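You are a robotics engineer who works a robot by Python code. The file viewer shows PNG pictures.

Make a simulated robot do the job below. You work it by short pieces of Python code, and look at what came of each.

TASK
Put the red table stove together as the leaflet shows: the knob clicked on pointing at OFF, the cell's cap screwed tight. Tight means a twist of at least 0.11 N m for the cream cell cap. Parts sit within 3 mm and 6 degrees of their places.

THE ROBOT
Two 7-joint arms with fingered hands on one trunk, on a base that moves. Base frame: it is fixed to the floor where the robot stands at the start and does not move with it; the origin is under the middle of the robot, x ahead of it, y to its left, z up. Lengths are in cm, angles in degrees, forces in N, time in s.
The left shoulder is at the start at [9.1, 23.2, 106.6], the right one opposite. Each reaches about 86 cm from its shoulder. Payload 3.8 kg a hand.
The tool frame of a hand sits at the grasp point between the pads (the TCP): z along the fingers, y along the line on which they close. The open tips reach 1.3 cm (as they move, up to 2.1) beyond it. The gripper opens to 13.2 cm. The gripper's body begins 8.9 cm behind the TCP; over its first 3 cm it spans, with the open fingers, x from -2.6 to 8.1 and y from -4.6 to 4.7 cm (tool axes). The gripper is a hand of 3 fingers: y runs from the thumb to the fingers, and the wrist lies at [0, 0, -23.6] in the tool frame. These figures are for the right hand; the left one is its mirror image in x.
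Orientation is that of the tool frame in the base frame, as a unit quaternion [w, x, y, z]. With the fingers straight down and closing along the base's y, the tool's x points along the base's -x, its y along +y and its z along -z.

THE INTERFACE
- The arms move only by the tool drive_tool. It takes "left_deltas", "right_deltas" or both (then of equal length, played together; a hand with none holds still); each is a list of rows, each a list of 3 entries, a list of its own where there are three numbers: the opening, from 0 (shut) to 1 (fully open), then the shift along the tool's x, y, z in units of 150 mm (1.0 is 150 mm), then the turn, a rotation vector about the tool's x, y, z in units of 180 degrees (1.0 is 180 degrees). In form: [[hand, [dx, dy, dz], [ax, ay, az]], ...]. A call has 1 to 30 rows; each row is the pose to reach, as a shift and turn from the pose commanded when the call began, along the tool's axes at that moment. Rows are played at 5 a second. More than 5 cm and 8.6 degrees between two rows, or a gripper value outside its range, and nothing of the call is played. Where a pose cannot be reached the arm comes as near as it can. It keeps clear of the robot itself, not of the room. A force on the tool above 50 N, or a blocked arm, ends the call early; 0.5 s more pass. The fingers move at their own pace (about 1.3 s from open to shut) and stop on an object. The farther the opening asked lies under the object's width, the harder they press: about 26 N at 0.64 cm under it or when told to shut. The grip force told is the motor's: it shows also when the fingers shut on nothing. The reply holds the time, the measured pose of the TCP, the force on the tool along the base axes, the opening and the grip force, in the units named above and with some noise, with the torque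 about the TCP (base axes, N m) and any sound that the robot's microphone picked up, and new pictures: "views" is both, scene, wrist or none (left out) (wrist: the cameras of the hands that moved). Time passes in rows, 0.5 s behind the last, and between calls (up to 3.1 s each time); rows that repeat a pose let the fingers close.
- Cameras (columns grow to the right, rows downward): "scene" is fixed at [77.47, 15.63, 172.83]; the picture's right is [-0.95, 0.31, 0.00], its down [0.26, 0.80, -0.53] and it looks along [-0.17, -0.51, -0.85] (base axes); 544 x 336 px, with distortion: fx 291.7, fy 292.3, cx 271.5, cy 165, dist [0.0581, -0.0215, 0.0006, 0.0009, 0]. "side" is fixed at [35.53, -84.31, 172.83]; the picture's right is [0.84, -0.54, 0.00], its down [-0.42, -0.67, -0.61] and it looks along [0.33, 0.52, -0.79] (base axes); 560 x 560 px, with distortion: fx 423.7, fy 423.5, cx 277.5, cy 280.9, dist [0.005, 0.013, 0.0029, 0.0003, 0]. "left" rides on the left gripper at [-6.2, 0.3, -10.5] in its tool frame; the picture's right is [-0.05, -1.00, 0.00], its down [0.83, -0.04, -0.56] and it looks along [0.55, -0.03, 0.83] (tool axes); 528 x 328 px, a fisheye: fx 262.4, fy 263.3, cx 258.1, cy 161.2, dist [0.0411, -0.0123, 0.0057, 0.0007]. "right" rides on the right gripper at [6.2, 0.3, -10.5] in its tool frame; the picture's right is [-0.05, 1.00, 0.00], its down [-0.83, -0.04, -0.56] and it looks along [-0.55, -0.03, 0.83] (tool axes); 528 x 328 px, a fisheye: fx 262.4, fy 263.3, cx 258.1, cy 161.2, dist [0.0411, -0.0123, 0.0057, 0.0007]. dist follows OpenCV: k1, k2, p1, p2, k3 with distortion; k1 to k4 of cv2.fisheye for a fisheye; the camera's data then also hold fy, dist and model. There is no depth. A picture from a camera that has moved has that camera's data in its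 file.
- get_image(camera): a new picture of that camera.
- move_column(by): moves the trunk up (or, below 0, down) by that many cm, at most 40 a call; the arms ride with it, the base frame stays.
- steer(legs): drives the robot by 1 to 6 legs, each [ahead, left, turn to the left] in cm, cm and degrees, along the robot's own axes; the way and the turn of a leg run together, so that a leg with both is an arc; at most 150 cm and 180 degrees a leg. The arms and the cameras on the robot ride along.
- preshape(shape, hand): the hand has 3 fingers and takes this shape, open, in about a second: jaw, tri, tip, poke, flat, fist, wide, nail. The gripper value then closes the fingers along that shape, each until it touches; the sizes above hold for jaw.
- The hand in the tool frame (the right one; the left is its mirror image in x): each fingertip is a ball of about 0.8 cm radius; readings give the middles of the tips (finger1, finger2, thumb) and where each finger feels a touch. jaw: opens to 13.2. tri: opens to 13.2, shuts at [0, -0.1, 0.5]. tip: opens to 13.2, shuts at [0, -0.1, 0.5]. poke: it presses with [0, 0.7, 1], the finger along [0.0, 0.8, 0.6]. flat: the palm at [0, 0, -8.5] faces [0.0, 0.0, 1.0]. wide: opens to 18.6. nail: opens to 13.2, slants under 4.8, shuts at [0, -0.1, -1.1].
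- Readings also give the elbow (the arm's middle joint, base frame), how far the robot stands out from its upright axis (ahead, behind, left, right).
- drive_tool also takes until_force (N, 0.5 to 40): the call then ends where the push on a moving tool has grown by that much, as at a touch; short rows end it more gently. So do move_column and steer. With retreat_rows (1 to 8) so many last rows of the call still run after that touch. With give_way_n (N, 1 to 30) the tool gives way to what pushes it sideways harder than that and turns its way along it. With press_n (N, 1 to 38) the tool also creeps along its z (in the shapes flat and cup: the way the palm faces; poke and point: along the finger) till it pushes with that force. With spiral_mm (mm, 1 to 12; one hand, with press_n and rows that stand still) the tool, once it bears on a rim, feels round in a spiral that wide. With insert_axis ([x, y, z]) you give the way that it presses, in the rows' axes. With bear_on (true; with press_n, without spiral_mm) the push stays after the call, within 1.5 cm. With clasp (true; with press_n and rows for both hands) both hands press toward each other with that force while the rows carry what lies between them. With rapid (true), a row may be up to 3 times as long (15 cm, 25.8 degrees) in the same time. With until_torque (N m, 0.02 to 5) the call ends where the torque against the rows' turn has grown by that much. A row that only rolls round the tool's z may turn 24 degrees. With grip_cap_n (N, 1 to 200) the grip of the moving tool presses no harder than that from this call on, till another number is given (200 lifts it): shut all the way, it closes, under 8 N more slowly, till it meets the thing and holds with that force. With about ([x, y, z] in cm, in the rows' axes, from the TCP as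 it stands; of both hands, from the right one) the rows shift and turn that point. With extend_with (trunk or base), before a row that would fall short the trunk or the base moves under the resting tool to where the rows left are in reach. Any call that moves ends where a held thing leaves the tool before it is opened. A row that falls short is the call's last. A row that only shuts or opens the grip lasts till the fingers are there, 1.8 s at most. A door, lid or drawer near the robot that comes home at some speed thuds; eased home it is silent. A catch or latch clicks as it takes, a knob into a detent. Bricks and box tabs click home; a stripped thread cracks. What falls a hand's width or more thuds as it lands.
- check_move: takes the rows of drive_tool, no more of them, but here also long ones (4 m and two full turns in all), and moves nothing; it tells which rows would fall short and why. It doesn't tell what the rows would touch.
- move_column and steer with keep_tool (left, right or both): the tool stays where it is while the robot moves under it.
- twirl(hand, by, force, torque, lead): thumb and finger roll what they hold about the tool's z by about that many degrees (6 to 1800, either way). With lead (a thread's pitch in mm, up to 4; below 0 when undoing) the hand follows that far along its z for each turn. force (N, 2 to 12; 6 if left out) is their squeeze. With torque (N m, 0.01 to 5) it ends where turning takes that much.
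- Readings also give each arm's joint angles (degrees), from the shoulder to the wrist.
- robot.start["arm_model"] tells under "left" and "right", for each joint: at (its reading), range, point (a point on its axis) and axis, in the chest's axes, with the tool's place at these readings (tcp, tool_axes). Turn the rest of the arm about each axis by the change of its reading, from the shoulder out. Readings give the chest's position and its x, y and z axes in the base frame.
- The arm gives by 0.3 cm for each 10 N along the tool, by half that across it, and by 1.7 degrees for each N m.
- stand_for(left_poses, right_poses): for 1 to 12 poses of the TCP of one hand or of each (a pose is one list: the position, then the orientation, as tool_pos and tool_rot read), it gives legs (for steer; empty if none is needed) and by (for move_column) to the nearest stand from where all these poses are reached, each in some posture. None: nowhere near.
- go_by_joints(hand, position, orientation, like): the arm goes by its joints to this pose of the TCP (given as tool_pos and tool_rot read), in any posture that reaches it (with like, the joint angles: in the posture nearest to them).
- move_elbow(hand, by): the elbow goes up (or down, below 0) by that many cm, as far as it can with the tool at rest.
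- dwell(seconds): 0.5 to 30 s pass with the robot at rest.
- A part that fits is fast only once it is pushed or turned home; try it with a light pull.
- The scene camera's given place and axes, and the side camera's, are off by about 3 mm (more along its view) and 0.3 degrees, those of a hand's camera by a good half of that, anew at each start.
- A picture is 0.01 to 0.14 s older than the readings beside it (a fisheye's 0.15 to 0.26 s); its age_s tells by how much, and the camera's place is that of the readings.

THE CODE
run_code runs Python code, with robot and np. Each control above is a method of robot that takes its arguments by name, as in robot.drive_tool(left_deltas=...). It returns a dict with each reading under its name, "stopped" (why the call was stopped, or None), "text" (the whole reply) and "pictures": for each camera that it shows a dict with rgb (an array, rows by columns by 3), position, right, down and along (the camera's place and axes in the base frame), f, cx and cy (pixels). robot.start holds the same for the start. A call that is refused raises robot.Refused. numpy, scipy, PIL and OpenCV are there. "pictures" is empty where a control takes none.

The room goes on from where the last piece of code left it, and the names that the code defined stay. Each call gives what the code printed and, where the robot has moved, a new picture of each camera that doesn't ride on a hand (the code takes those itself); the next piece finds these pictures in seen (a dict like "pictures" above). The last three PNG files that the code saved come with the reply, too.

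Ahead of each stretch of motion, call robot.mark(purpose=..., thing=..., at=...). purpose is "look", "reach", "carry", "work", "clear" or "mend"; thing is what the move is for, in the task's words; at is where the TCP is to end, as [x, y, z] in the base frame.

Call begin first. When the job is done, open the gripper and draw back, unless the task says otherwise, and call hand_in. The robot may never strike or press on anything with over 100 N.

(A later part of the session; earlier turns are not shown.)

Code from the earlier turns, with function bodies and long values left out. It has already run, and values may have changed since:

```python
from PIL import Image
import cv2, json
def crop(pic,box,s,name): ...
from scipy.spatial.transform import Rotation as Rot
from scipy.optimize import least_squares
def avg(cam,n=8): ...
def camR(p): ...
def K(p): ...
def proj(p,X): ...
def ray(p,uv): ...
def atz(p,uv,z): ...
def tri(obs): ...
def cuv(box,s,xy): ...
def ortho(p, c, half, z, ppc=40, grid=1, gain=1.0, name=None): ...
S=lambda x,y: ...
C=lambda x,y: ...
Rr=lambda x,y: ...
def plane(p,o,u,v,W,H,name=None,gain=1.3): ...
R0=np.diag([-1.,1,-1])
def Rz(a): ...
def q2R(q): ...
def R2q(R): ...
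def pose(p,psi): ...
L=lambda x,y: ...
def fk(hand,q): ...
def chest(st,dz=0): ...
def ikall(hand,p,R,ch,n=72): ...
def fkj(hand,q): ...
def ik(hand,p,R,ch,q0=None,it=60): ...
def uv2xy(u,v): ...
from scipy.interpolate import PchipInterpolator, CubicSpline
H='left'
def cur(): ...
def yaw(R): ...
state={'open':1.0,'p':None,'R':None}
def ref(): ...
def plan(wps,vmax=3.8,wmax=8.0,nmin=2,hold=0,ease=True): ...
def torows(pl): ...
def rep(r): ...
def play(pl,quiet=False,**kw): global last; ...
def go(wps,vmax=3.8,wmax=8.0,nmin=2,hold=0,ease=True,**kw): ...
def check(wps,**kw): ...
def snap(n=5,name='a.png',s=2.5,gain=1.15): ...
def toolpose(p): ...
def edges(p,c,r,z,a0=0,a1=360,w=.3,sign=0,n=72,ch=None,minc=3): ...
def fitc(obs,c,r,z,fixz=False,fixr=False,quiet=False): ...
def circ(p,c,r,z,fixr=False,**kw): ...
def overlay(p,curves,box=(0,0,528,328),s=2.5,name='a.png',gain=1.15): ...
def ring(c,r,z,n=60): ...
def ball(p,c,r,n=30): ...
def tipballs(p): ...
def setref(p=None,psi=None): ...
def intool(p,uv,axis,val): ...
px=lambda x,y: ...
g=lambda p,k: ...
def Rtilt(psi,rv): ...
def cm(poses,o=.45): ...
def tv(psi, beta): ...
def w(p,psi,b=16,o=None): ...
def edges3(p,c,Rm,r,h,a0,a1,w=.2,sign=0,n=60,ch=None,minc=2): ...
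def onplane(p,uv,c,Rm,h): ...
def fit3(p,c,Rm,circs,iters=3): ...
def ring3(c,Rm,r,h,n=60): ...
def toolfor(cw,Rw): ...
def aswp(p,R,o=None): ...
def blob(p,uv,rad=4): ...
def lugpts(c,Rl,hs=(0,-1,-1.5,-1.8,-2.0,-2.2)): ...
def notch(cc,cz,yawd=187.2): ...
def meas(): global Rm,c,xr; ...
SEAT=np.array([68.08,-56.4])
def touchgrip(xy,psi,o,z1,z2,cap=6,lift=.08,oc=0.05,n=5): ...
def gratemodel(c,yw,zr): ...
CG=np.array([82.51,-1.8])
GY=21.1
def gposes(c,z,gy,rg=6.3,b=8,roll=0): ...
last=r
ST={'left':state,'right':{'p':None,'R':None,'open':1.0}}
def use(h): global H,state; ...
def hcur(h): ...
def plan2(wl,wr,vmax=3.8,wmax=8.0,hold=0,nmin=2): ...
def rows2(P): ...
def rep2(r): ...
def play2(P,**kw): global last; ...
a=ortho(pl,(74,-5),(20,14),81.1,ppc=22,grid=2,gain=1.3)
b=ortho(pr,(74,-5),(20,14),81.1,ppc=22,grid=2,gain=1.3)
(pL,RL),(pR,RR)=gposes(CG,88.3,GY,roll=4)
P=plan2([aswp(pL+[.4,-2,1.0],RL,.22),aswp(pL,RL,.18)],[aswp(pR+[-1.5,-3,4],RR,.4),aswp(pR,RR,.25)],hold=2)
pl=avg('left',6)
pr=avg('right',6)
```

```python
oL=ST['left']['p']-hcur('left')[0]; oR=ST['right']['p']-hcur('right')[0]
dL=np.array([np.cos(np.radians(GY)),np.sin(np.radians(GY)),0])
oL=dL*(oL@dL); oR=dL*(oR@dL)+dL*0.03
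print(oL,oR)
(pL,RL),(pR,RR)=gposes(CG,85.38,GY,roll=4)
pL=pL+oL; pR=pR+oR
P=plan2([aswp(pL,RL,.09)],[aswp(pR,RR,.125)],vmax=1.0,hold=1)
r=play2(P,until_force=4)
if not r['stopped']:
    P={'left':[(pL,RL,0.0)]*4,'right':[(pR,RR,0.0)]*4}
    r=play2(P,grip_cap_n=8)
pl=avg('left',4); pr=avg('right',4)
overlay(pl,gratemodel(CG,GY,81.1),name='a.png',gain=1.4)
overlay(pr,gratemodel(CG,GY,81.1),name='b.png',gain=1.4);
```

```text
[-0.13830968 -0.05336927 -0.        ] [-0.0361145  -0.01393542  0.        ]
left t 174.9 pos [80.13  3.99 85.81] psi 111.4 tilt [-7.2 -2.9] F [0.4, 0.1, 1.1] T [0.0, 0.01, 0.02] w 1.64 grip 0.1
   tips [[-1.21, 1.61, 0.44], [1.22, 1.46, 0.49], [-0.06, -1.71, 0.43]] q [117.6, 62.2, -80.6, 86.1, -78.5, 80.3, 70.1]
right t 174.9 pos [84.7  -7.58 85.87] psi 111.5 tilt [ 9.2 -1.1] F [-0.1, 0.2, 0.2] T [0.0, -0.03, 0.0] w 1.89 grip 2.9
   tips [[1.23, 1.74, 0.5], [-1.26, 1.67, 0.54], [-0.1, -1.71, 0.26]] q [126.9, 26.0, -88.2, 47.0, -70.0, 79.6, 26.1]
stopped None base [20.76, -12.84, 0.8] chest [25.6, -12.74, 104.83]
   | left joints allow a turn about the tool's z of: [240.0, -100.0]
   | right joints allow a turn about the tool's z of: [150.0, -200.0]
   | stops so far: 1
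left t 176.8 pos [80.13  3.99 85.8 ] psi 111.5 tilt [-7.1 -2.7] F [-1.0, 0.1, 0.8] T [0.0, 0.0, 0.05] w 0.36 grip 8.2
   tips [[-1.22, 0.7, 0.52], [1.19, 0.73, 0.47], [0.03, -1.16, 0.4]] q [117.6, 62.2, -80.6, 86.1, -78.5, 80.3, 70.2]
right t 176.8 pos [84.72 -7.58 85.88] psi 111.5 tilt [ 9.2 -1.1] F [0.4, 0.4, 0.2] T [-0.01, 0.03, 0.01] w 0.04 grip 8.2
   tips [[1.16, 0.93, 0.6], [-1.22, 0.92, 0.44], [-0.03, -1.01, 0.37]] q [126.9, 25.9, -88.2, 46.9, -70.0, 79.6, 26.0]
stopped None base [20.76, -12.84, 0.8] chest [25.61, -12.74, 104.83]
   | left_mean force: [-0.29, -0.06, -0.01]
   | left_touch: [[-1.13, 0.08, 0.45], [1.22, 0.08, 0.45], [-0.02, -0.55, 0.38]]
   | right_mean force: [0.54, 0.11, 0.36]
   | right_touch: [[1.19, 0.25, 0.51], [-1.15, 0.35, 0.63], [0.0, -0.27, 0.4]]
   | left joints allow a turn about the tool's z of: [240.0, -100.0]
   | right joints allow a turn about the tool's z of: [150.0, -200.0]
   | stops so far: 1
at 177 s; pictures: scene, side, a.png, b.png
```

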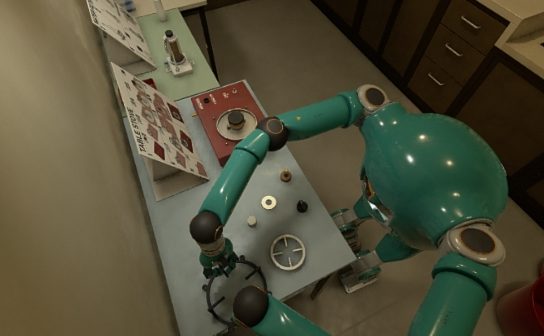

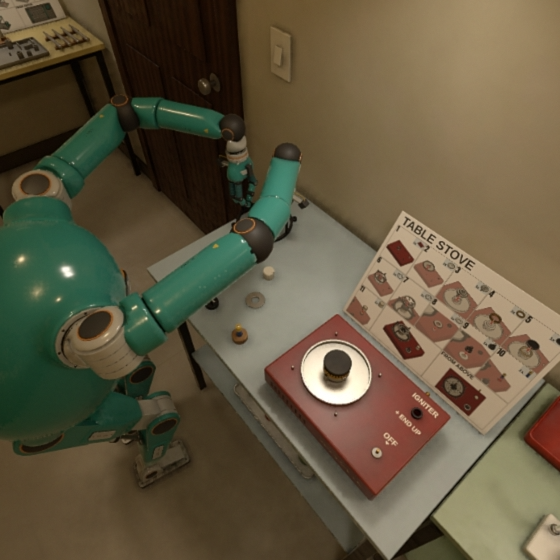

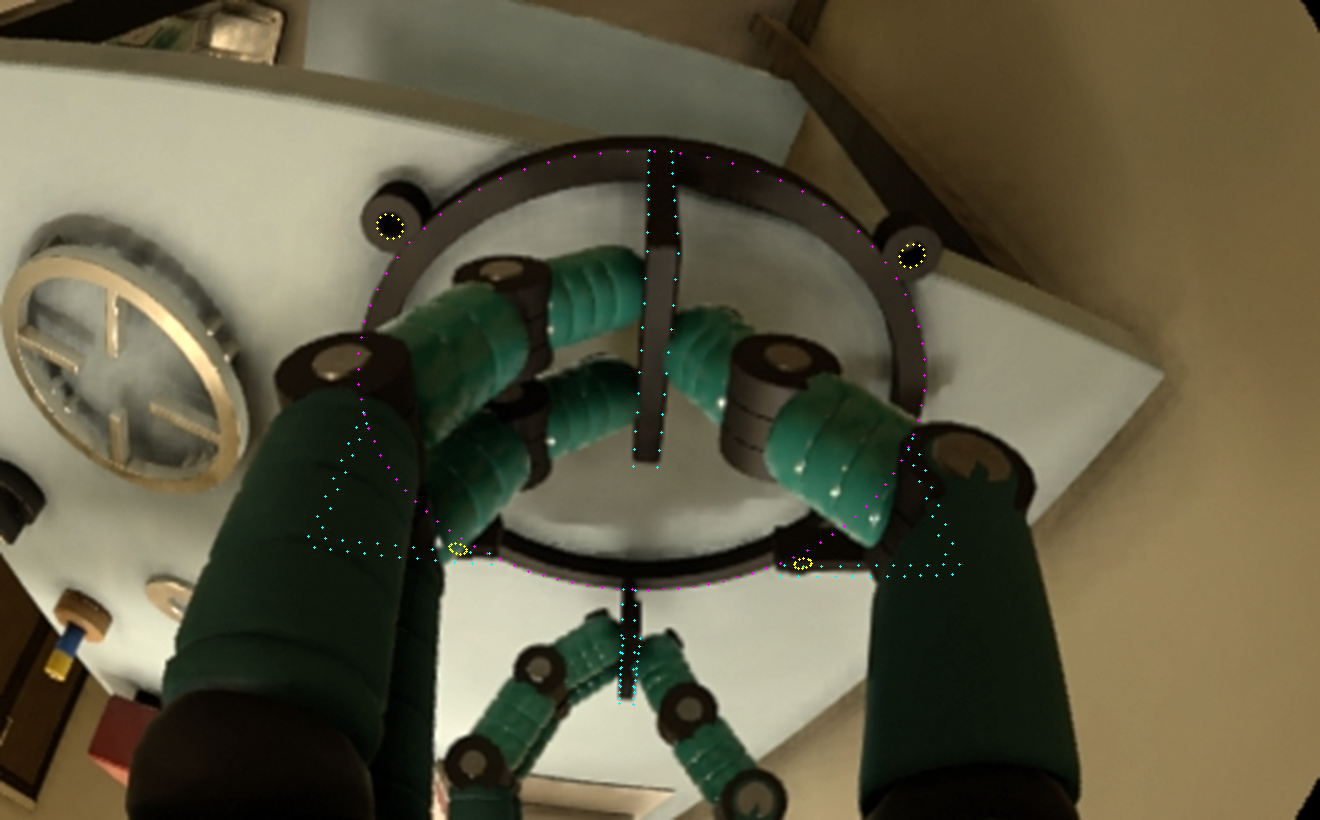

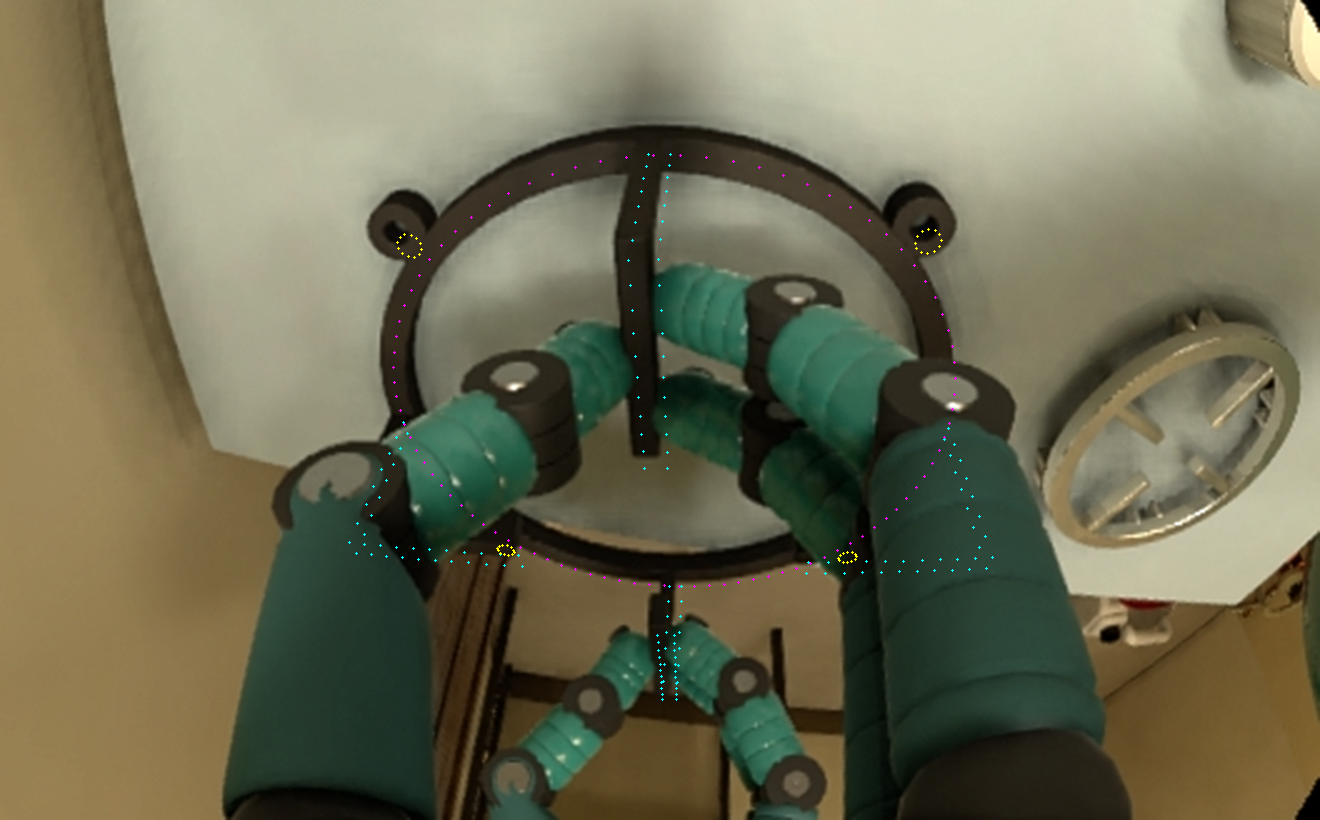

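```python
GC0=np.r_[CG,85.38]; GP0={h:(ST[h]['p'].copy(),ST[h]['R'].copy()) for h in ST}
def gp(c,dy):
    R_=Rz(dy); return {h:(np.array(c)+R_@(GP0[h][0]-GC0),R_@GP0[h][1]) for h in GP0}
gst={'c':GC0.copy(),'a':0.0}
def gplan(wps,vmax=2.5,wmax=4,hold=0,nmin=2):
    V=np.array([np.r_[gst['c'],gst['a']]]+[np.r_[w[0],w[1]] for w in wps]); d=np.diff(V,axis=0)
    s=np.r_[0,np.cumsum(np.maximum(np.maximum(np.linalg.norm(d[:,:3],axis=1)/vmax,np.abs(d[:,3])/wmax),1e-3))]
    f=PchipInterpolator(s,V); ss=np.linspace(0,s[-1],400); W=f(ss); d=np.diff(W,axis=0)
    c=np.r_[0,np.cumsum(np.maximum(np.maximum(np.linalg.norm(d[:,:3],axis=1)/vmax,np.abs(d[:,3])/wmax),1e-7))]
    n=max(nmin,int(np.ceil(c[-1]+(2 if c[-1]>1 else 0)))); w=np.ones(n)
    if n>=5: w[0]=w[-1]=.35; w[1]=w[-2]=.75
    W=f(np.interp(np.cumsum(w)/w.sum()*c[-1],c,ss)); W=np.r_[W,np.repeat(W[-1:],hold,0)]
    P={h:[gp(x[:3],x[3])[h]+(0.0,) for x in W] for h in GP0}
    return P,W[-1]
def ggo(wps,vmax=2.5,wmax=4,hold=0,nmin=2,**kw):
    P,e=gplan(wps,vmax,wmax,hold,nmin); r=play2(P,**kw)
    gst['c']=e[:3]; gst['a']=e[3]; return r
robot.mark(purpose='carry',thing='pan support',at=[66.8,-50.2,93.5])
r=ggo([(GC0+[0,0,2],0)],vmax=.7,hold=3)
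pl=avg('left',4); pr=avg('right',4)
overlay(pl,gratemodel(CG,GY,83.1),name='a.png',gain=1.4)
overlay(pr,gratemodel(CG,GY,83.1),name='b.png',gain=1.4);
P,e=gplan([(GC0+[-2,-.7,6],-1),((69,-12.5,98.5),7.3-GY)]); print(len(P['left'])); print(robot.check_move(**rows2(P))['text'])
```

```text
left t 178.5 pos [80.17  3.91 87.92] psi 111.4 tilt [-7.1 -2.8] F [-0.5, -0.3, -3.0] T [-0.02, 0.01, 0.0] w 0.28 grip 8.5
   tips [[-1.19, 0.55, 0.53], [1.19, 0.73, 0.47], [0.03, -1.16, 0.4]] q [119.2, 62.5, -79.7, 85.6, -77.5, 82.5, 70.0]
right t 178.5 pos [84.82 -7.56 87.99] psi 111.5 tilt [ 9.2 -1. ] F [-0.4, 0.1, -2.7] T [0.0, -0.02, -0.02] w 0.07 grip 7.7
   tips [[1.22, 0.89, 0.55], [-1.25, 0.87, 0.69], [-0.03, -1.01, 0.37]] q [128.5, 26.2, -87.6, 46.4, -69.4, 81.5, 25.9]
stopped None base [20.76, -12.84, 0.8] chest [25.64, -12.73, 104.83]
   | left_mean force: [0.31, 0.39, -2.53]
   | left_touch: [[-1.08, -0.02, 0.6], [1.18, 0.12, 0.43], [-0.07, -0.53, 0.44]]
   | right_mean force: [0.24, 0.03, -2.57]
   | right_touch: [[1.17, 0.34, 0.54], [-1.13, 0.3, 0.58], [-0.03, -0.31, 0.4]]
   | left joints allow a turn about the tool's z of: [240.0, -100.0]
   | right joints allow a turn about the tool's z of: [150.0, -200.0]
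   | stops so far: 1
11
every row is in reach
left fingertips at the last pose, as now bent (base frame): [[67.4, -5.2, 98.4], [67.6, -7.6, 98.7], [69.4, -6.2, 98.6]]
right fingertips at the last pose, as now bent (base frame): [[69.0, -20.0, 98.2], [68.7, -17.6, 98.5], [70.7, -18.6, 98.6]]
at 179 s; pictures: scene, side, a.png, b.png
```

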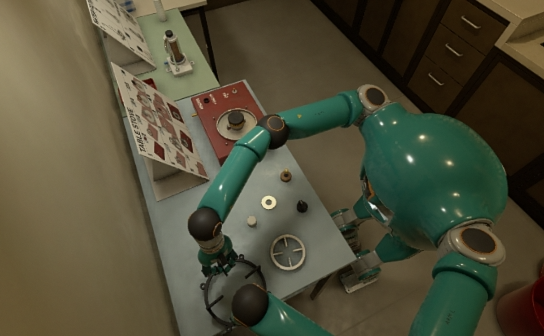

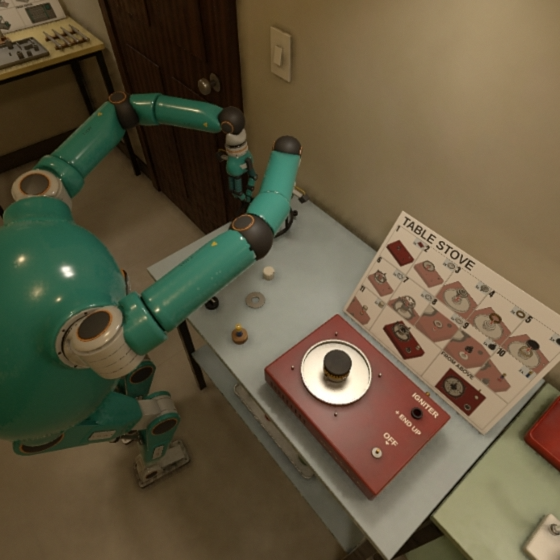

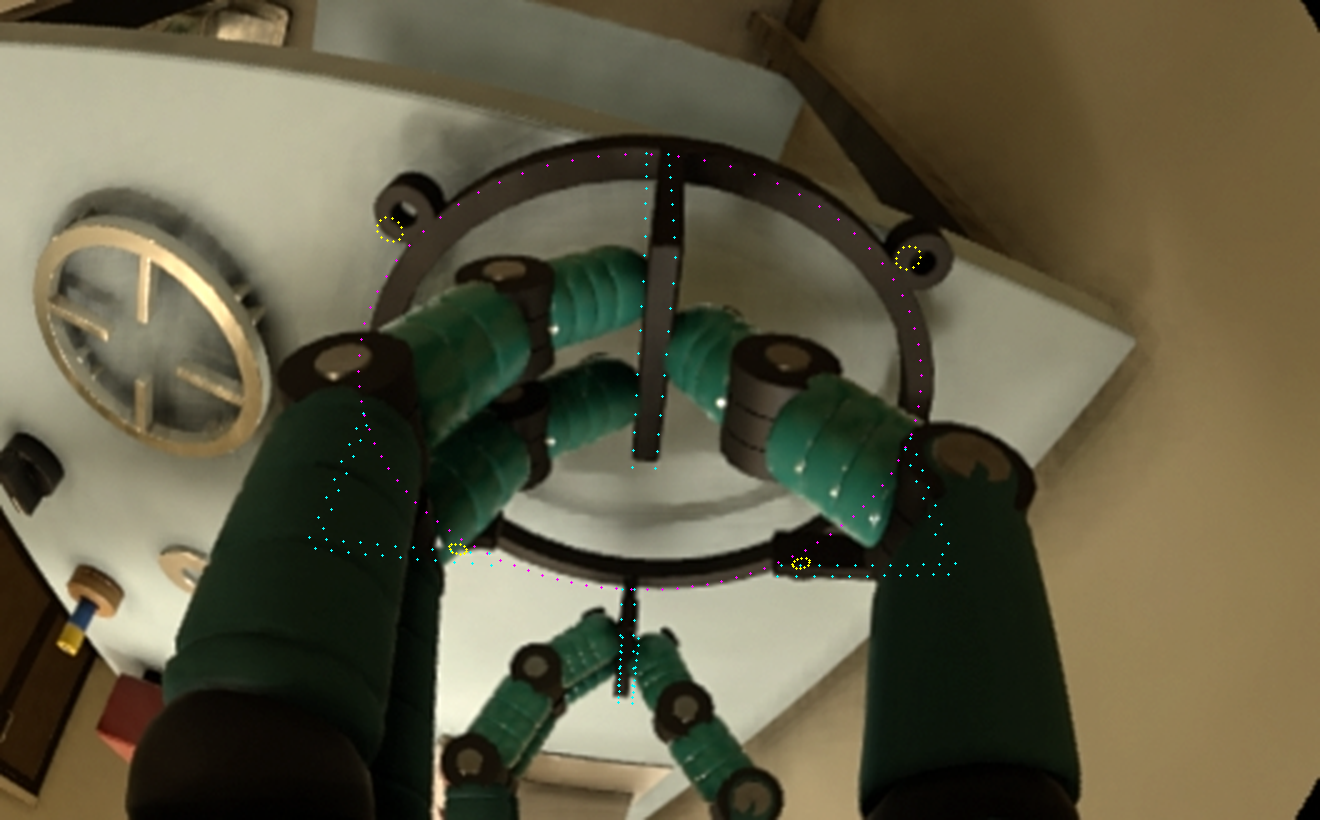

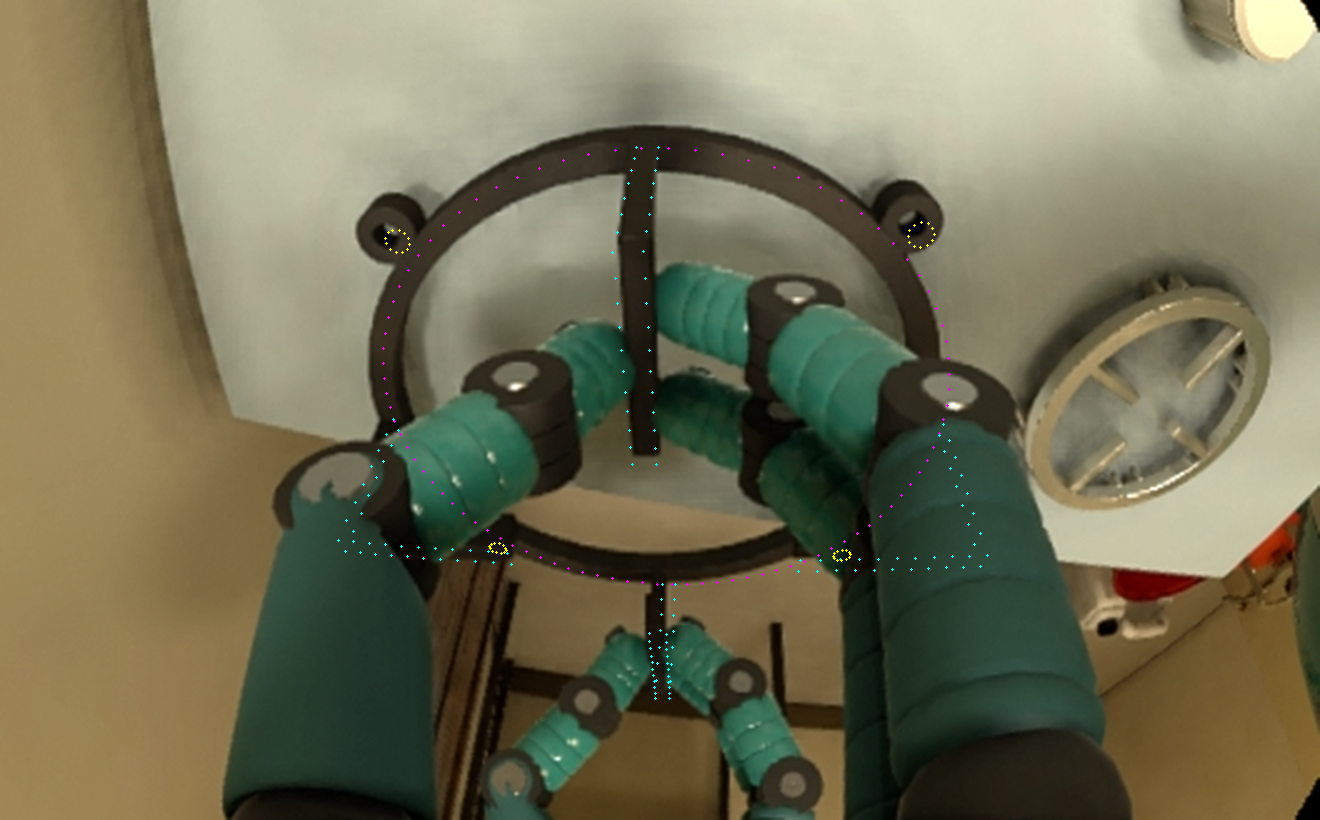

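```python
r=ggo([(GC0+[-2,-1.2,6],-1),((68.3,-12.5,99.6),-13.0)],vmax=2.5)
ok=(not r['stopped']) and all(h+'_touch' in r and len(r[h+'_touch'])>=2 for h in ST)
print('ok',ok)
if ok:
    b=np.array(last['robot x, y, heading']); d=Rz(-b[2])@np.r_[np.array([20.5,-56.0])-b[:2],0]
    print(d)
    b0=b.copy()
    last=robot.steer(legs=[[float(d[0]),float(d[1]),float(-b[2])]]); rep2(last)
    pl=avg('left',4); pr=avg('right',4)
    crop(np.clip(pl['rgb']*1.3,0,255).astype(np.uint8),(0,0,528,328),2.5,'a.png');crop(np.clip(pr['rgb']*1.3,0,255).astype(np.uint8),(0,0,528,328),2.5,'b.png')
```

```text
left t 181.4 pos [ 67.31  -6.42 100.05] psi 98.4 tilt [-7.7 -1.2] F [-0.4, -1.1, -2.7] T [0.0, 0.0, 0.03] w 0.36 grip 8.0
   tips [[-1.19, 0.55, 0.53], [1.19, 0.73, 0.47], [0.03, -1.16, 0.4]] q [133.7, 59.6, -73.0, 103.2, -66.2, 91.1, 83.7]
right t 181.4 pos [ 69.14 -18.79 100.06] psi 98.8 tilt [ 9. -3.] F [0.1, 1.6, -3.0] T [0.01, -0.01, 0.02] w 0.11 grip 7.9
   tips [[1.21, 0.94, 0.43], [-1.25, 0.87, 0.69], [0.02, -0.94, 0.41]] q [140.9, 62.7, -84.1, 103.1, -63.5, 83.7, 62.9]
stopped None base [20.77, -12.84, 0.8] chest [25.61, -12.69, 104.89]
   | left_touch: [[-1.07, 0.0, 0.49], [1.18, 0.07, 0.47], [0.03, -0.52, 0.33]]
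   | right_touch: [[1.18, 0.43, 0.47], [-1.06, 0.3, 0.61], [-0.01, -0.24, 0.44]]
   | left joints allow a turn about the tool's z of: [260.0, -90.0]
   | right joints allow a turn about the tool's z of: [120.0, -240.0]
   | stops so far: 1
ok True
[ -0.87258138 -43.15202315   0.        ]
left t 185.8 pos [ 66.83 -50.7  100.07] psi 97.6 tilt [-7.8 -1.1] F [-0.1, -2.5, -1.8] T [0.01, -0.02, -0.04] w 0.36 grip 7.8
   tips [[-1.19, 0.55, 0.53], [1.19, 0.73, 0.47], [0.03, -1.16, 0.4]] q [133.6, 59.7, -73.0, 103.2, -66.1, 91.1, 83.6]
right t 185.8 pos [ 68.3  -63.12 100.06] psi 98.1 tilt [ 8.8 -3.1] F [-0.9, 2.5, -2.1] T [-0.04, -0.02, -0.02] w 0.15 grip 7.7
   tips [[1.21, 0.94, 0.43], [-1.21, 0.87, 0.5], [0.02, -0.94, 0.41]] q [140.9, 62.6, -84.2, 103.1, -63.5, 83.7, 63.0]
stopped None base [20.46, -56.65, 0.1] chest [24.98, -56.43, 104.98]
   | left_touch: [[-1.12, 0.05, 0.49], [1.22, 0.1, 0.43], [0.01, -0.5, 0.35]]
   | right_touch: [[1.25, 0.34, 0.48], [-1.09, 0.32, 0.58], [-0.03, -0.34, 0.4]]
   | stops so far: 1
at 186 s; pictures: scene, side, a.png, b.png
```

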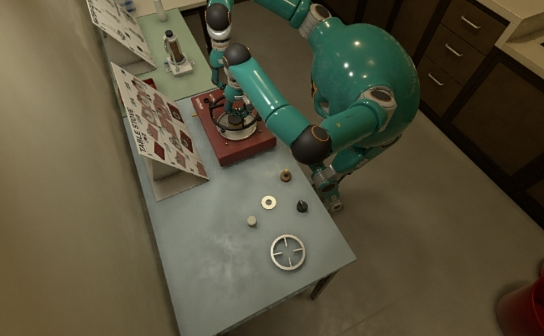

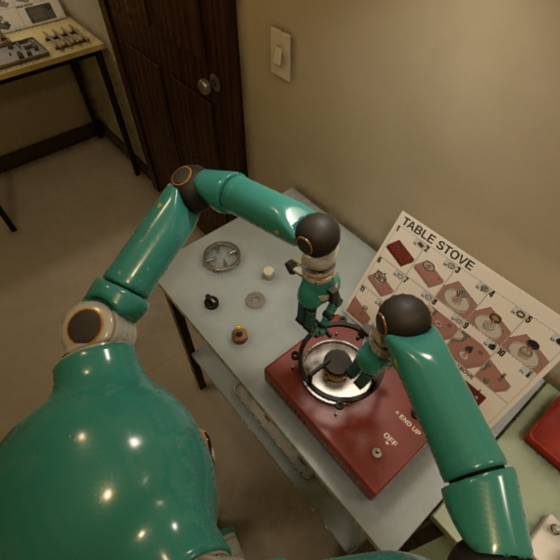

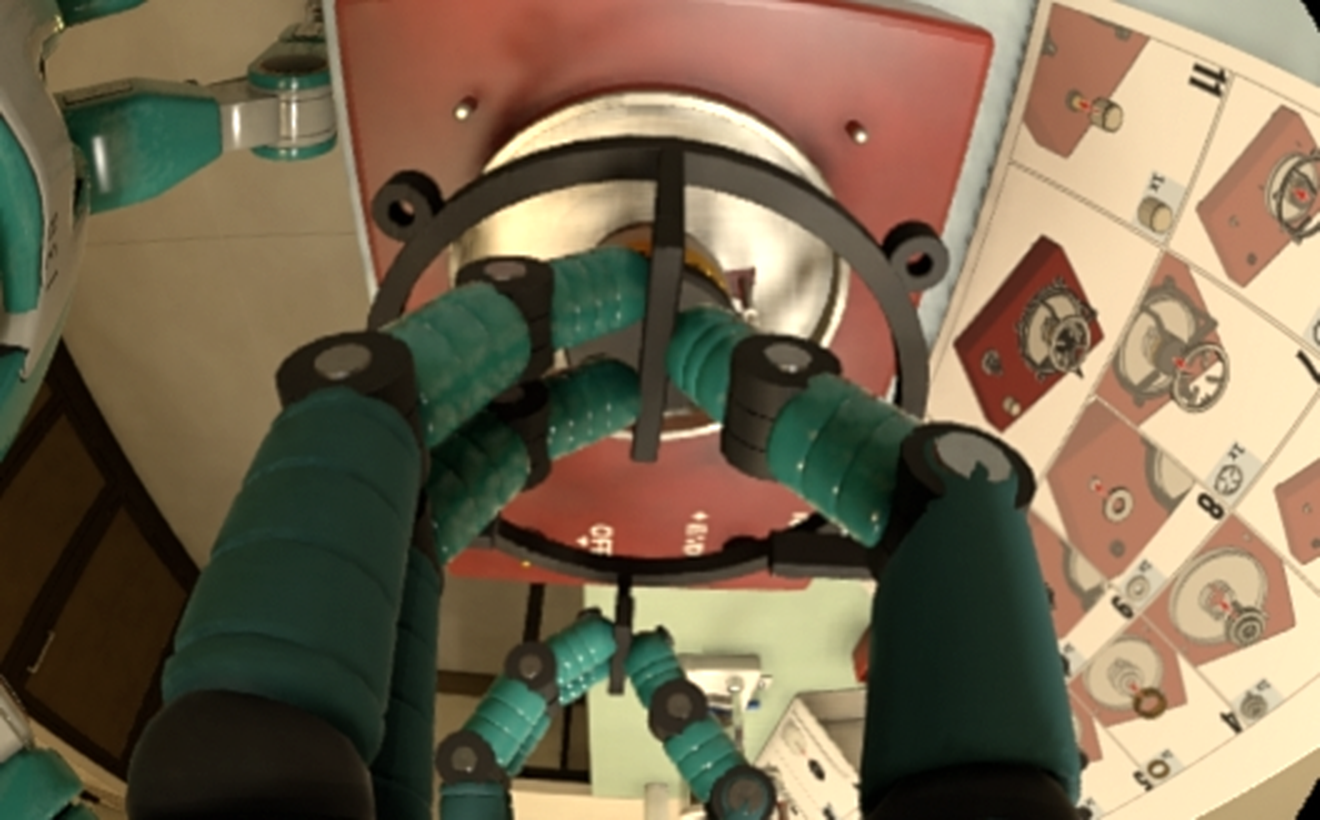

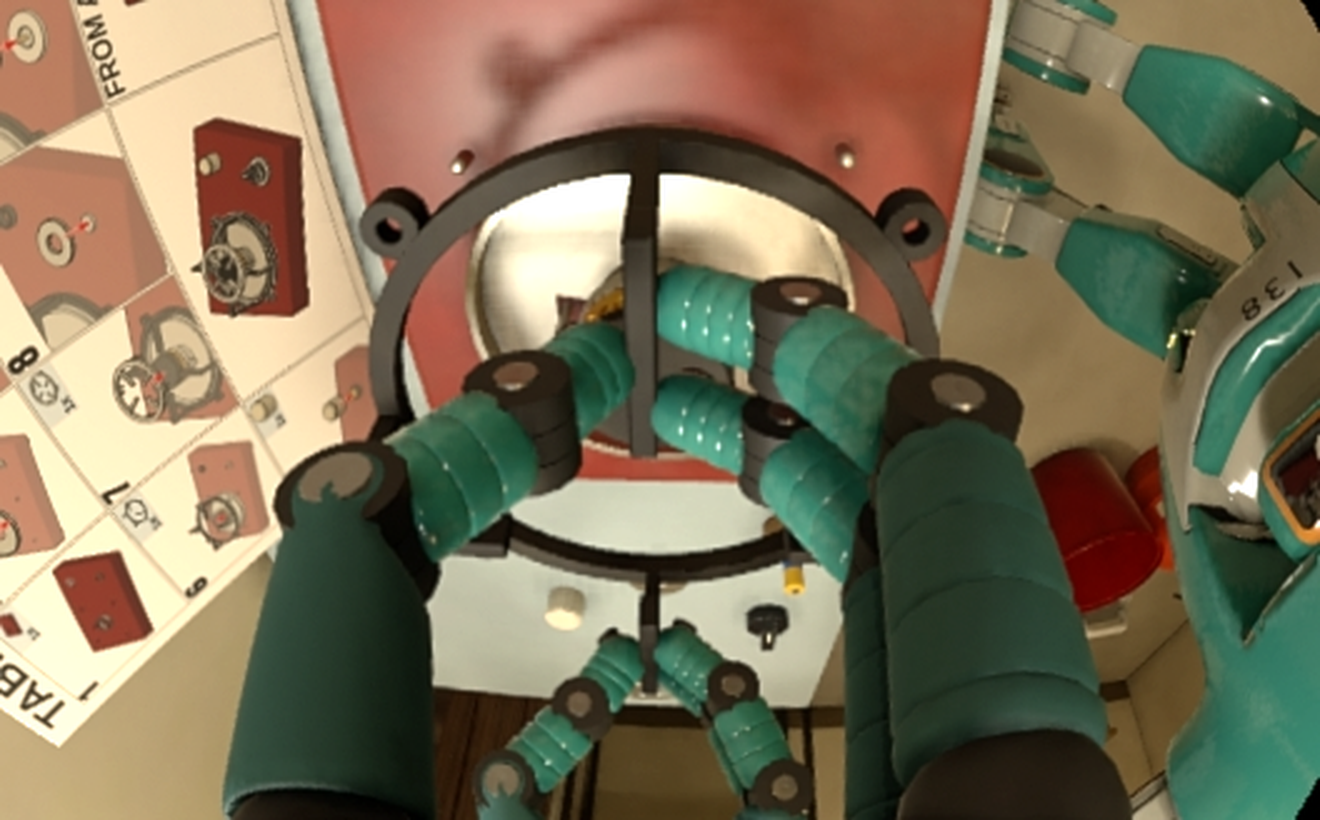

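```python
pl=avg('left',8); pr=avg('right',8)
def zoom(p,cs,h=20,s=10,gain=1.6):
    out=[]
    for c in cs:
        x,y=int(round(c[0]))-h,int(round(c[1]))-h
        im=np.array(Image.fromarray(np.clip(p['rgb']*gain,0,255).astype(np.uint8)).crop((x,y,x+2*h,y+2*h)).resize((2*h*s,2*h*s),Image.BICUBIC))
        for k in range(2*h):
            if (x+k)%5==0:
                cv2.line(im,(int((k+.5)*s),0),(int((k+.5)*s),6),(0,255,255),1); cv2.putText(im,str(x+k),(int((k+.5)*s)-10,18),0,.35,(0,255,255),1)
            if (y+k)%5==0:
                cv2.line(im,(0,int((k+.5)*s)),(6,int((k+.5)*s)),(0,255,255),1); cv2.putText(im,str(y+k),(8,int((k+.5)*s)+4),0,.35,(0,255,255),1)
        out.append(im)
    return np.hstack(out)
A=zoom(pl,[px(401,207),px(921,258),px(463,108),px(858,131)],h=16,s=10)
B=zoom(pr,[px(391,228),px(912,227),px(460,163),px(846,156)],h=16,s=10)
C=zoom(pl,[px(645,455),px(667,245),px(617,685),px(790,560)],h=16,s=10)
Image.fromarray(np.vstack([A,B,C])).save('a.png')
```

```text
at 186 s; pictures: a.png
```

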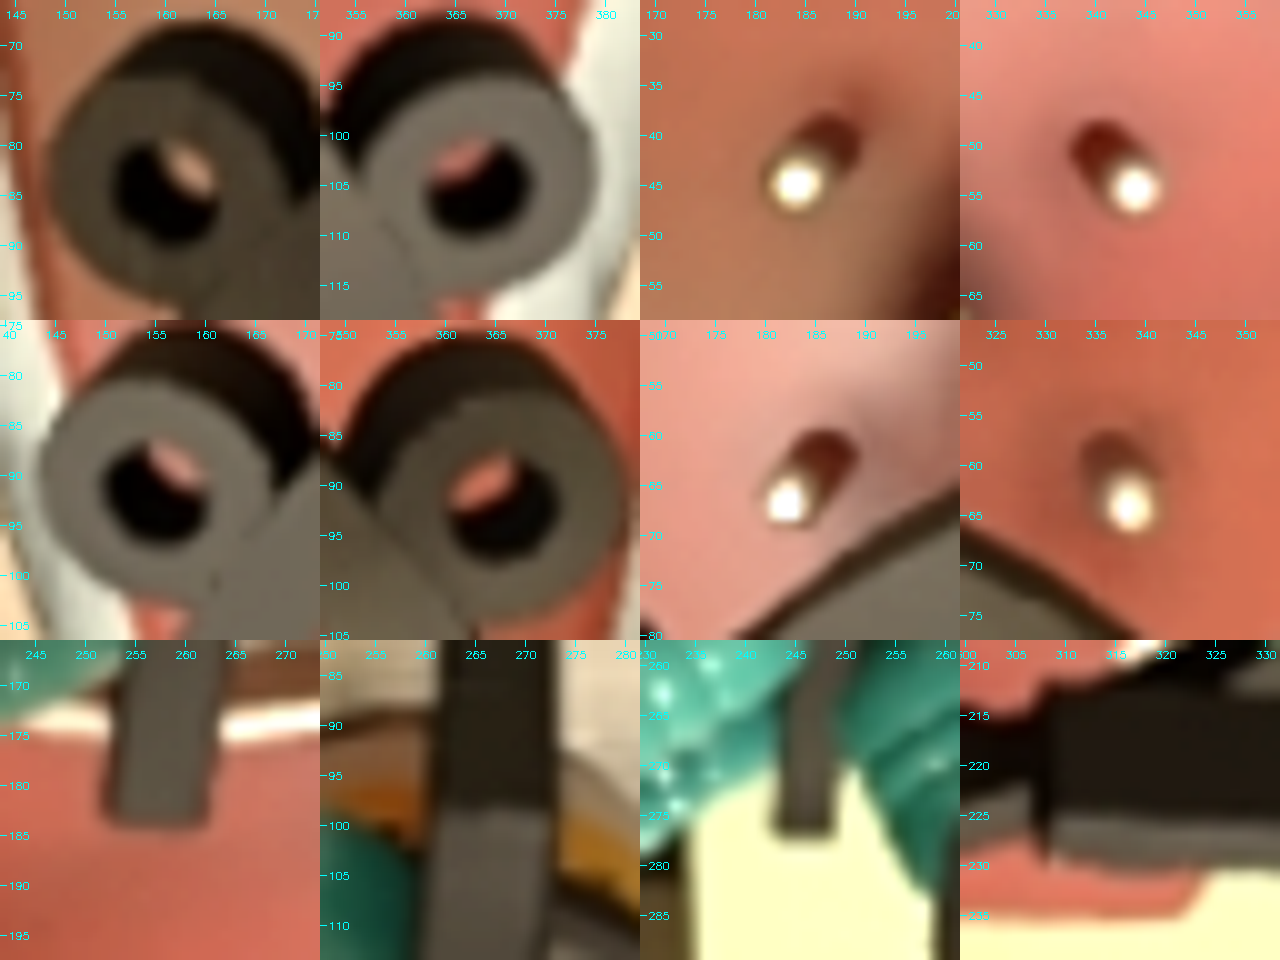

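```python
def ept(a,r=9.35,h=0): return np.array([r*np.cos(np.radians(a)),r*np.sin(np.radians(a)),h])
HB=4.75
ML=np.array([ept(135),ept(45),[0,3.72,HB],[0,8.72,HB],[0,-8.72,HB],[3.72,-.25,HB]])
UL=np.array([(160.1,84.6),(367.3,105.2),(257,184.2),(266.3,98.3),(245.8,277.5),(308,229.8)])
def fitpose(p,M,U,x0):
    f=lambda x:(proj(p,x[:3]+M@(Rot.from_rotvec([x[3],x[4],0],degrees=True).as_matrix()@Rz(x[5])).T)-U).ravel()
    s=least_squares(f,x0); print(s.x.round(2),s.fun.round(1)); return s.x
xg=fitpose(pl,ML,UL,[67.6,-56.9,95.3,0,0,7.3])
Rg=Rot.from_rotvec([xg[3],xg[4],0],degrees=True).as_matrix()@Rz(xg[5])
for a in(135,45,-45,225): print(a,(xg[:3]+Rg@ept(a)).round(2))
print('right cam eyes',[atz(pr,u,(xg[:3]+Rg@ept(a))[2]).round(2) for u,a in(((155,91.7),-45),((365.8,92.6),225))])
for nm,p,t,b in(('A',pl,(184.1,44.8),(187.3,41)),('B',pl,(344,54.3),(340.5,50.7)),('C',pr,(182.3,66.6),(186,62.3)),('D',pr,(338.5,64),(336.7,59.5))):
    print(nm,atz(p,t,88.7).round(2),atz(p,b,87.65).round(2))
print([ (np.r_[SEAT[:2],0]+Rz(7.3)@ept(a)).round(2) for a in(135,45,-45,225)])
```

```text
[ 67.8  -56.81  95.49   0.49  -2.28   5.7 ] [-0.5  0.4  0.4  0.6 -0.4 -1.1  0.1  0.2 -0.1 -0.   0.6 -0.1]
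135 [ 60.57 -50.89  95.25]
45 [ 73.71 -49.58  95.78]
-45 [ 75.03 -62.74  95.72]
225 [ 61.88 -64.05  95.19]
right cam eyes [array([ 75.14, -63.42,  95.72]), array([ 62.16, -64.64,  95.19])]
A [ 60.48 -50.29  88.7 ] [ 60.49 -50.26  87.65]
B [ 73.71 -48.57  88.7 ] [ 73.7  -48.6   87.65]
C [ 75.65 -62.2   88.7 ] [ 75.64 -62.19  87.65]
D [ 62.49 -63.9   88.7 ] [ 62.44 -63.92  87.65]
[array([ 60.68, -50.68,   0.  ]), array([ 73.8, -49. ,   0. ]), array([ 75.48, -62.12,   0.  ]), array([ 62.36, -63.8 ,   0.  ])]
at 186 s; pictures: none, as the robot has not moved
```

```python
for h in ST: ST[h]['p'],ST[h]['R']=hcur(h)
mid=(ST['left']['p']+ST['right']['p'])/2
ax=Rz(7)@np.array([0,1.,0])
GC0=mid-[0,0,.48]
GP0={}
for h,ang,sq in(('left',.4,-.035),('right',4.0,.035)):
    p,R=ST[h]['p'],ST[h]['R']; b=p+.48*R[:,2]; Rn=Rot.from_rotvec(ang*ax,degrees=True).as_matrix()@R
    GP0[h]=(b-.48*Rn[:,2]+sq*ax,Rn)
gst={'c':GC0.copy(),'a':0.0}
P,e=gplan([(GC0+[.35,.89,-2.5],1.85),(GC0+[.35,.89,-5.15],1.85)],vmax=1.2,hold=2)
# blend the levelling roll in over the first rows
for h in P:
    for i in range(3):
        p,R,o=P[h][i]; d=Rot.from_matrix(GP0[h][1].T@ST[h]['R']).as_rotvec()*(1-(i+1)/4)
        P[h][i]=(p,R@Rot.from_rotvec(d).as_matrix(),o)
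r=play2(P); gst['c']=e[:3]; gst['a']=e[3]
pl=avg('left',8); pr=avg('right',8)
A=zoom(pl,[px(390,222),px(912,255)],h=32,s=10)
B=zoom(pr,[px(398,228),px(925,222)],h=32,s=10)
Image.fromarray(np.vstack([A,B])).save('a.png')
crop(np.clip(pl['rgb']*1.3,0,255).astype(np.uint8),(0,0,528,328),2.5,'b.png')
```

```text
left t 187.8 pos [ 66.87 -50.    94.97] psi 99.4 tilt [-7.6 -1. ] F [0.4, 0.9, -1.7] T [0.01, -0.01, 0.0] w 0.34 grip 8.0
   tips [[-1.19, 0.67, 0.49], [1.22, 0.66, 0.39], [0.03, -1.16, 0.4]] q [128.5, 61.2, -74.9, 108.3, -70.8, 86.2, 86.1]
right t 187.8 pos [ 68.94 -62.28  94.86] psi 99.5 tilt [8.5 1. ] F [0.2, -0.3, -2.7] T [-0.02, -0.01, 0.0] w 0.15 grip 7.8
   tips [[1.22, 0.84, 0.51], [-1.21, 0.87, 0.5], [0.02, -0.94, 0.41]] q [135.2, 59.2, -85.6, 101.4, -65.0, 81.0, 60.5]
stopped None base [20.46, -56.68, 0.1] chest [24.94, -56.6, 104.91]
   | left_mean force: [-0.45, 0.66, -2.12]
   | left_touch: [[-1.11, -0.04, 0.54], [1.17, 0.08, 0.38], [0.0, -0.54, 0.44]]
   | right_mean force: [0.11, -0.64, -2.41]
   | right_touch: [[1.27, 0.4, 0.5], [-1.09, 0.28, 0.52], [0.05, -0.3, 0.38]]
   | left joints allow a turn about the tool's z of: [260.0, -90.0]
   | right joints allow a turn about the tool's z of: [130.0, -240.0]
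   | stops so far: 1
at 188 s; pictures: scene, side, a.png, b.png
```

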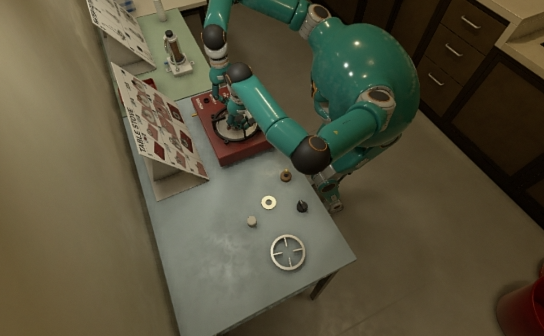

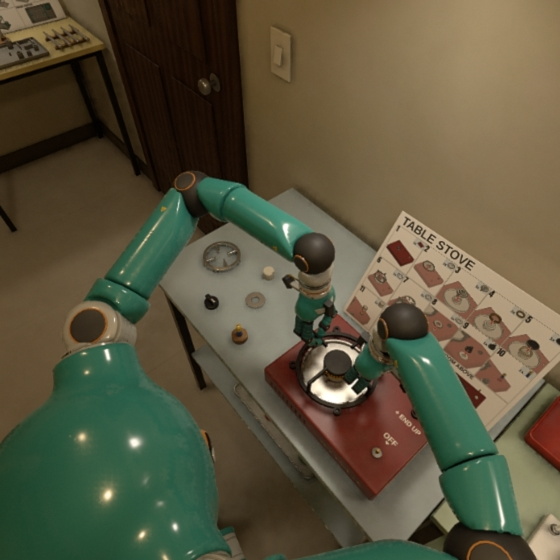

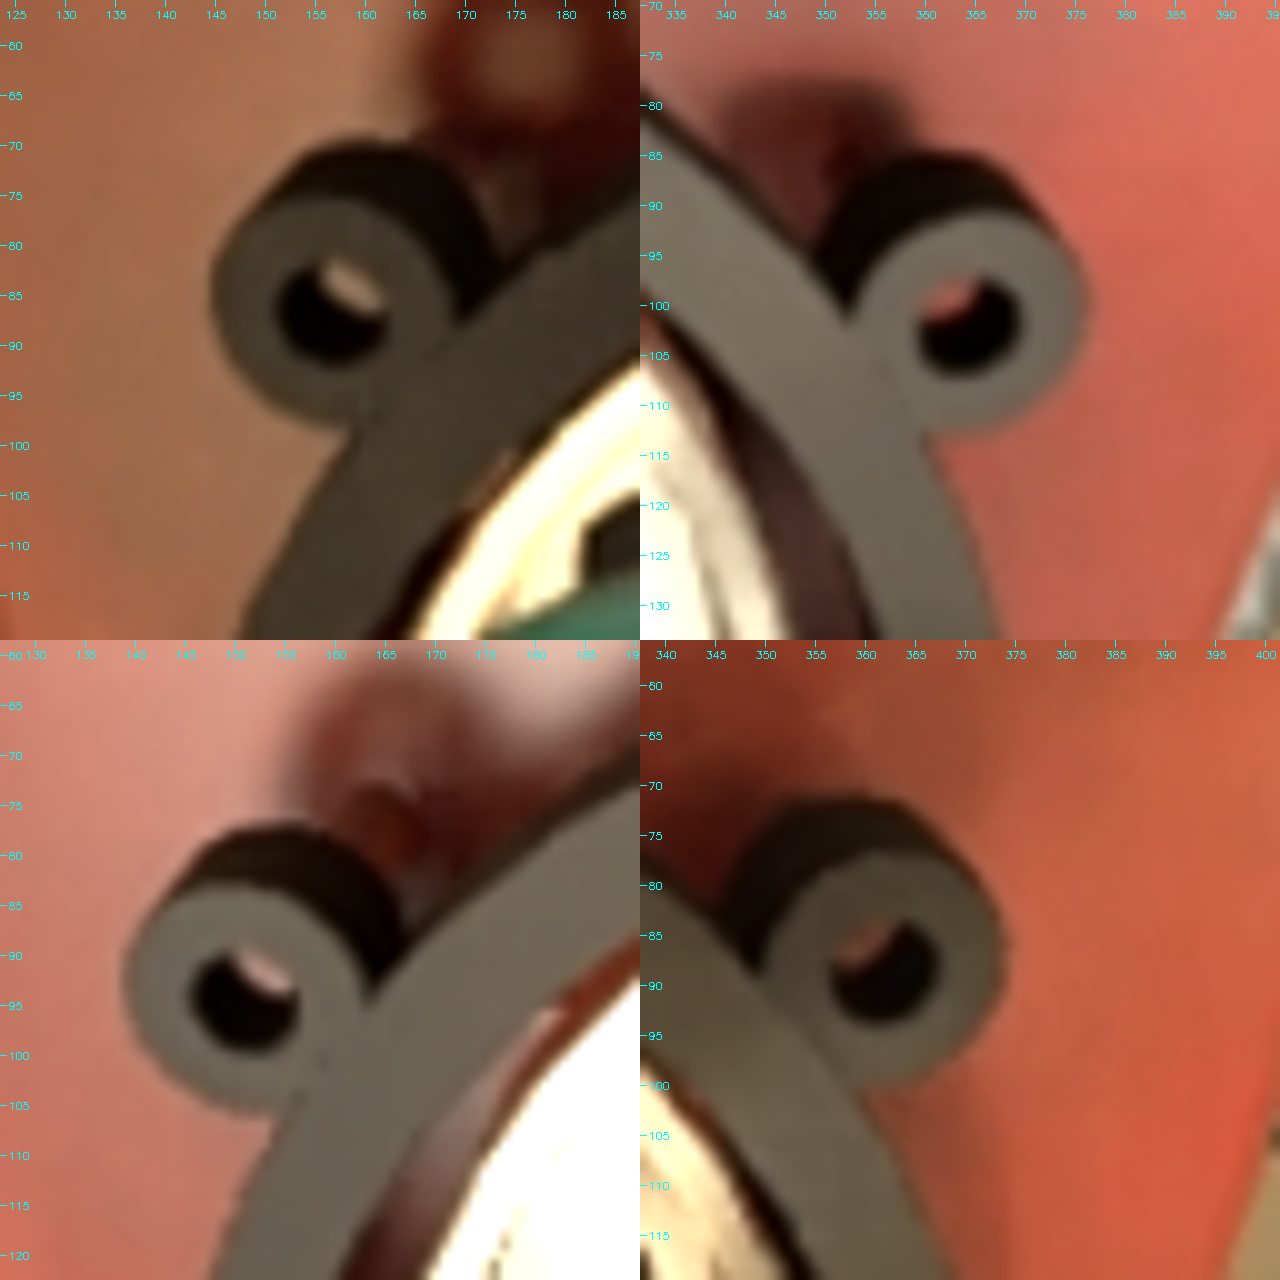

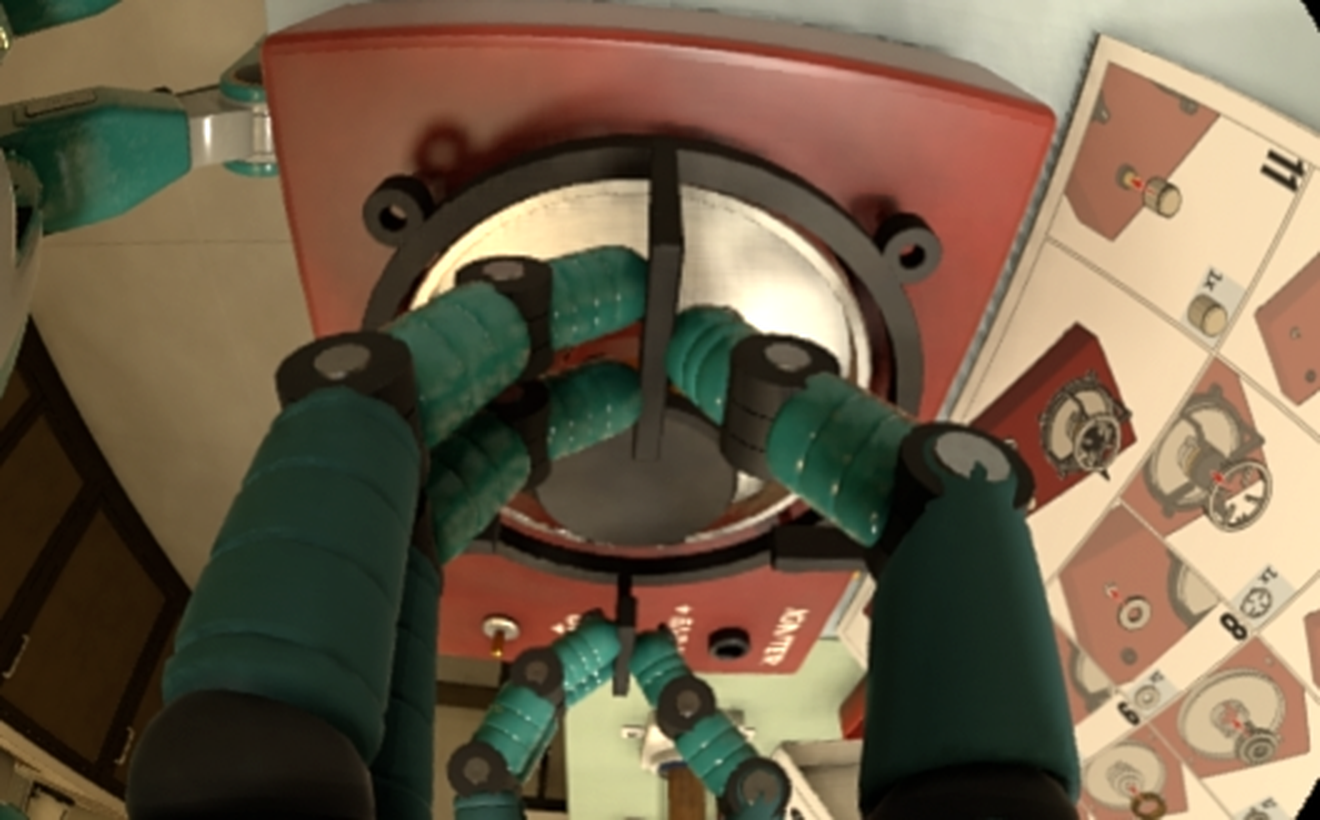

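```python
pics={k:v for k,v in globals().items() if isinstance(v,dict) and 'rgb' in v and v.get('model')=='fisheye'}
print({k:np.round(v['position'],1).tolist() for k,v in pics.items()})
pl2,pr2=pl,pr
ims=[]
for k,v in pics.items():
    im=cv2.resize(v['rgb'],(264,164),interpolation=cv2.INTER_AREA).copy(); cv2.putText(im,k,(4,16),0,.6,(0,255,255),2); ims.append(im)
while len(ims)%5: ims.append(np.zeros_like(ims[0]))
Image.fromarray(np.vstack([np.hstack(ims[i:i+5]) for i in range(0,len(ims),5)])).save('a.png')
crop(np.clip(pr['rgb']*1.3,0,255).astype(np.uint8),(0,0,528,328),2.5,'c.png')
import os; print(os.listdir('.')[:60])
```

```text
{'W1': [84.9, -23.5, 96.6], 'W2': [85.2, -23.3, 92.4], 'W': [79.8, 3.0, 94.3], 'W3': [85.3, -23.2, 90.8], 'W4': [85.2, -23.3, 91.2], 'W5': [74.0, -55.5, 103.0], 'W6': [74.2, -55.3, 100.9], 'W7': [74.2, -55.4, 99.1], 'W8': [63.3, -36.0, 97.5], 'L1': [71.7, -57.2, 118.5], 'W9': [63.9, -45.3, 96.5], 'W10': [63.9, -45.5, 92.7], 'W11': [64.4, -46.0, 101.5], 'F1': [-11.7, -36.8, 25.4], 'pl': [65.4, -42.6, 104.6], 'F2': [-8.3, -40.2, 22.0], 'F3': [-8.4, -40.8, 19.6], 'F4': [-8.1, -40.1, 22.1], 'F5': [35.0, -56.5, 104.5], 'F6': [67.3, -45.1, 104.7], 'F7': [65.0, -64.4, 101.3], 'F8': [64.9, -64.6, 100.0], 'F9': [65.0, -64.8, 99.8], 'F10': [64.8, -64.4, 99.8], 'F11': [64.9, -64.4, 99.8], 'C1': [58.4, -10.8, 95.2], 'C2': [58.6, -10.8, 92.1], 'C3': [74.4, -55.3, 103.5], 'C4': [74.1, -55.4, 102.3], 'D1': [74.7, -32.3, 94.7], 'D2': [74.9, -32.0, 92.1], 'D3': [73.1, -53.6, 104.4], 'D4': [73.6, -53.0, 103.0], 'G1': [90.2, -1.3, 96.2], 'G2': [90.5, -1.5, 91.2], 'G3': [90.7, -1.3, 90.4], 'G4': [90.4, -1.2, 92.3], 'G5': [90.5, -1.5, 90.5], 'G6': [90.1, -1.4, 92.3], 'G7': [90.8, -1.0, 99.3], 'G8': [80.7, 2.7, 97.0], 'G9': [79.8, 3.0, 94.3], 'G10': [79.6, 3.1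, 94.5], 'pr': [69.8, -69.9, 104.3]}
['now.json', '.link', 'left0.png', '.new', 'a.png', '.mark', 'c.png', 'side0.png', '.shown', 'right0.png', 'scene0.png', 'printed.txt', 'pics', 'b.png']
at 188 s; pictures: a.png, c.png
```

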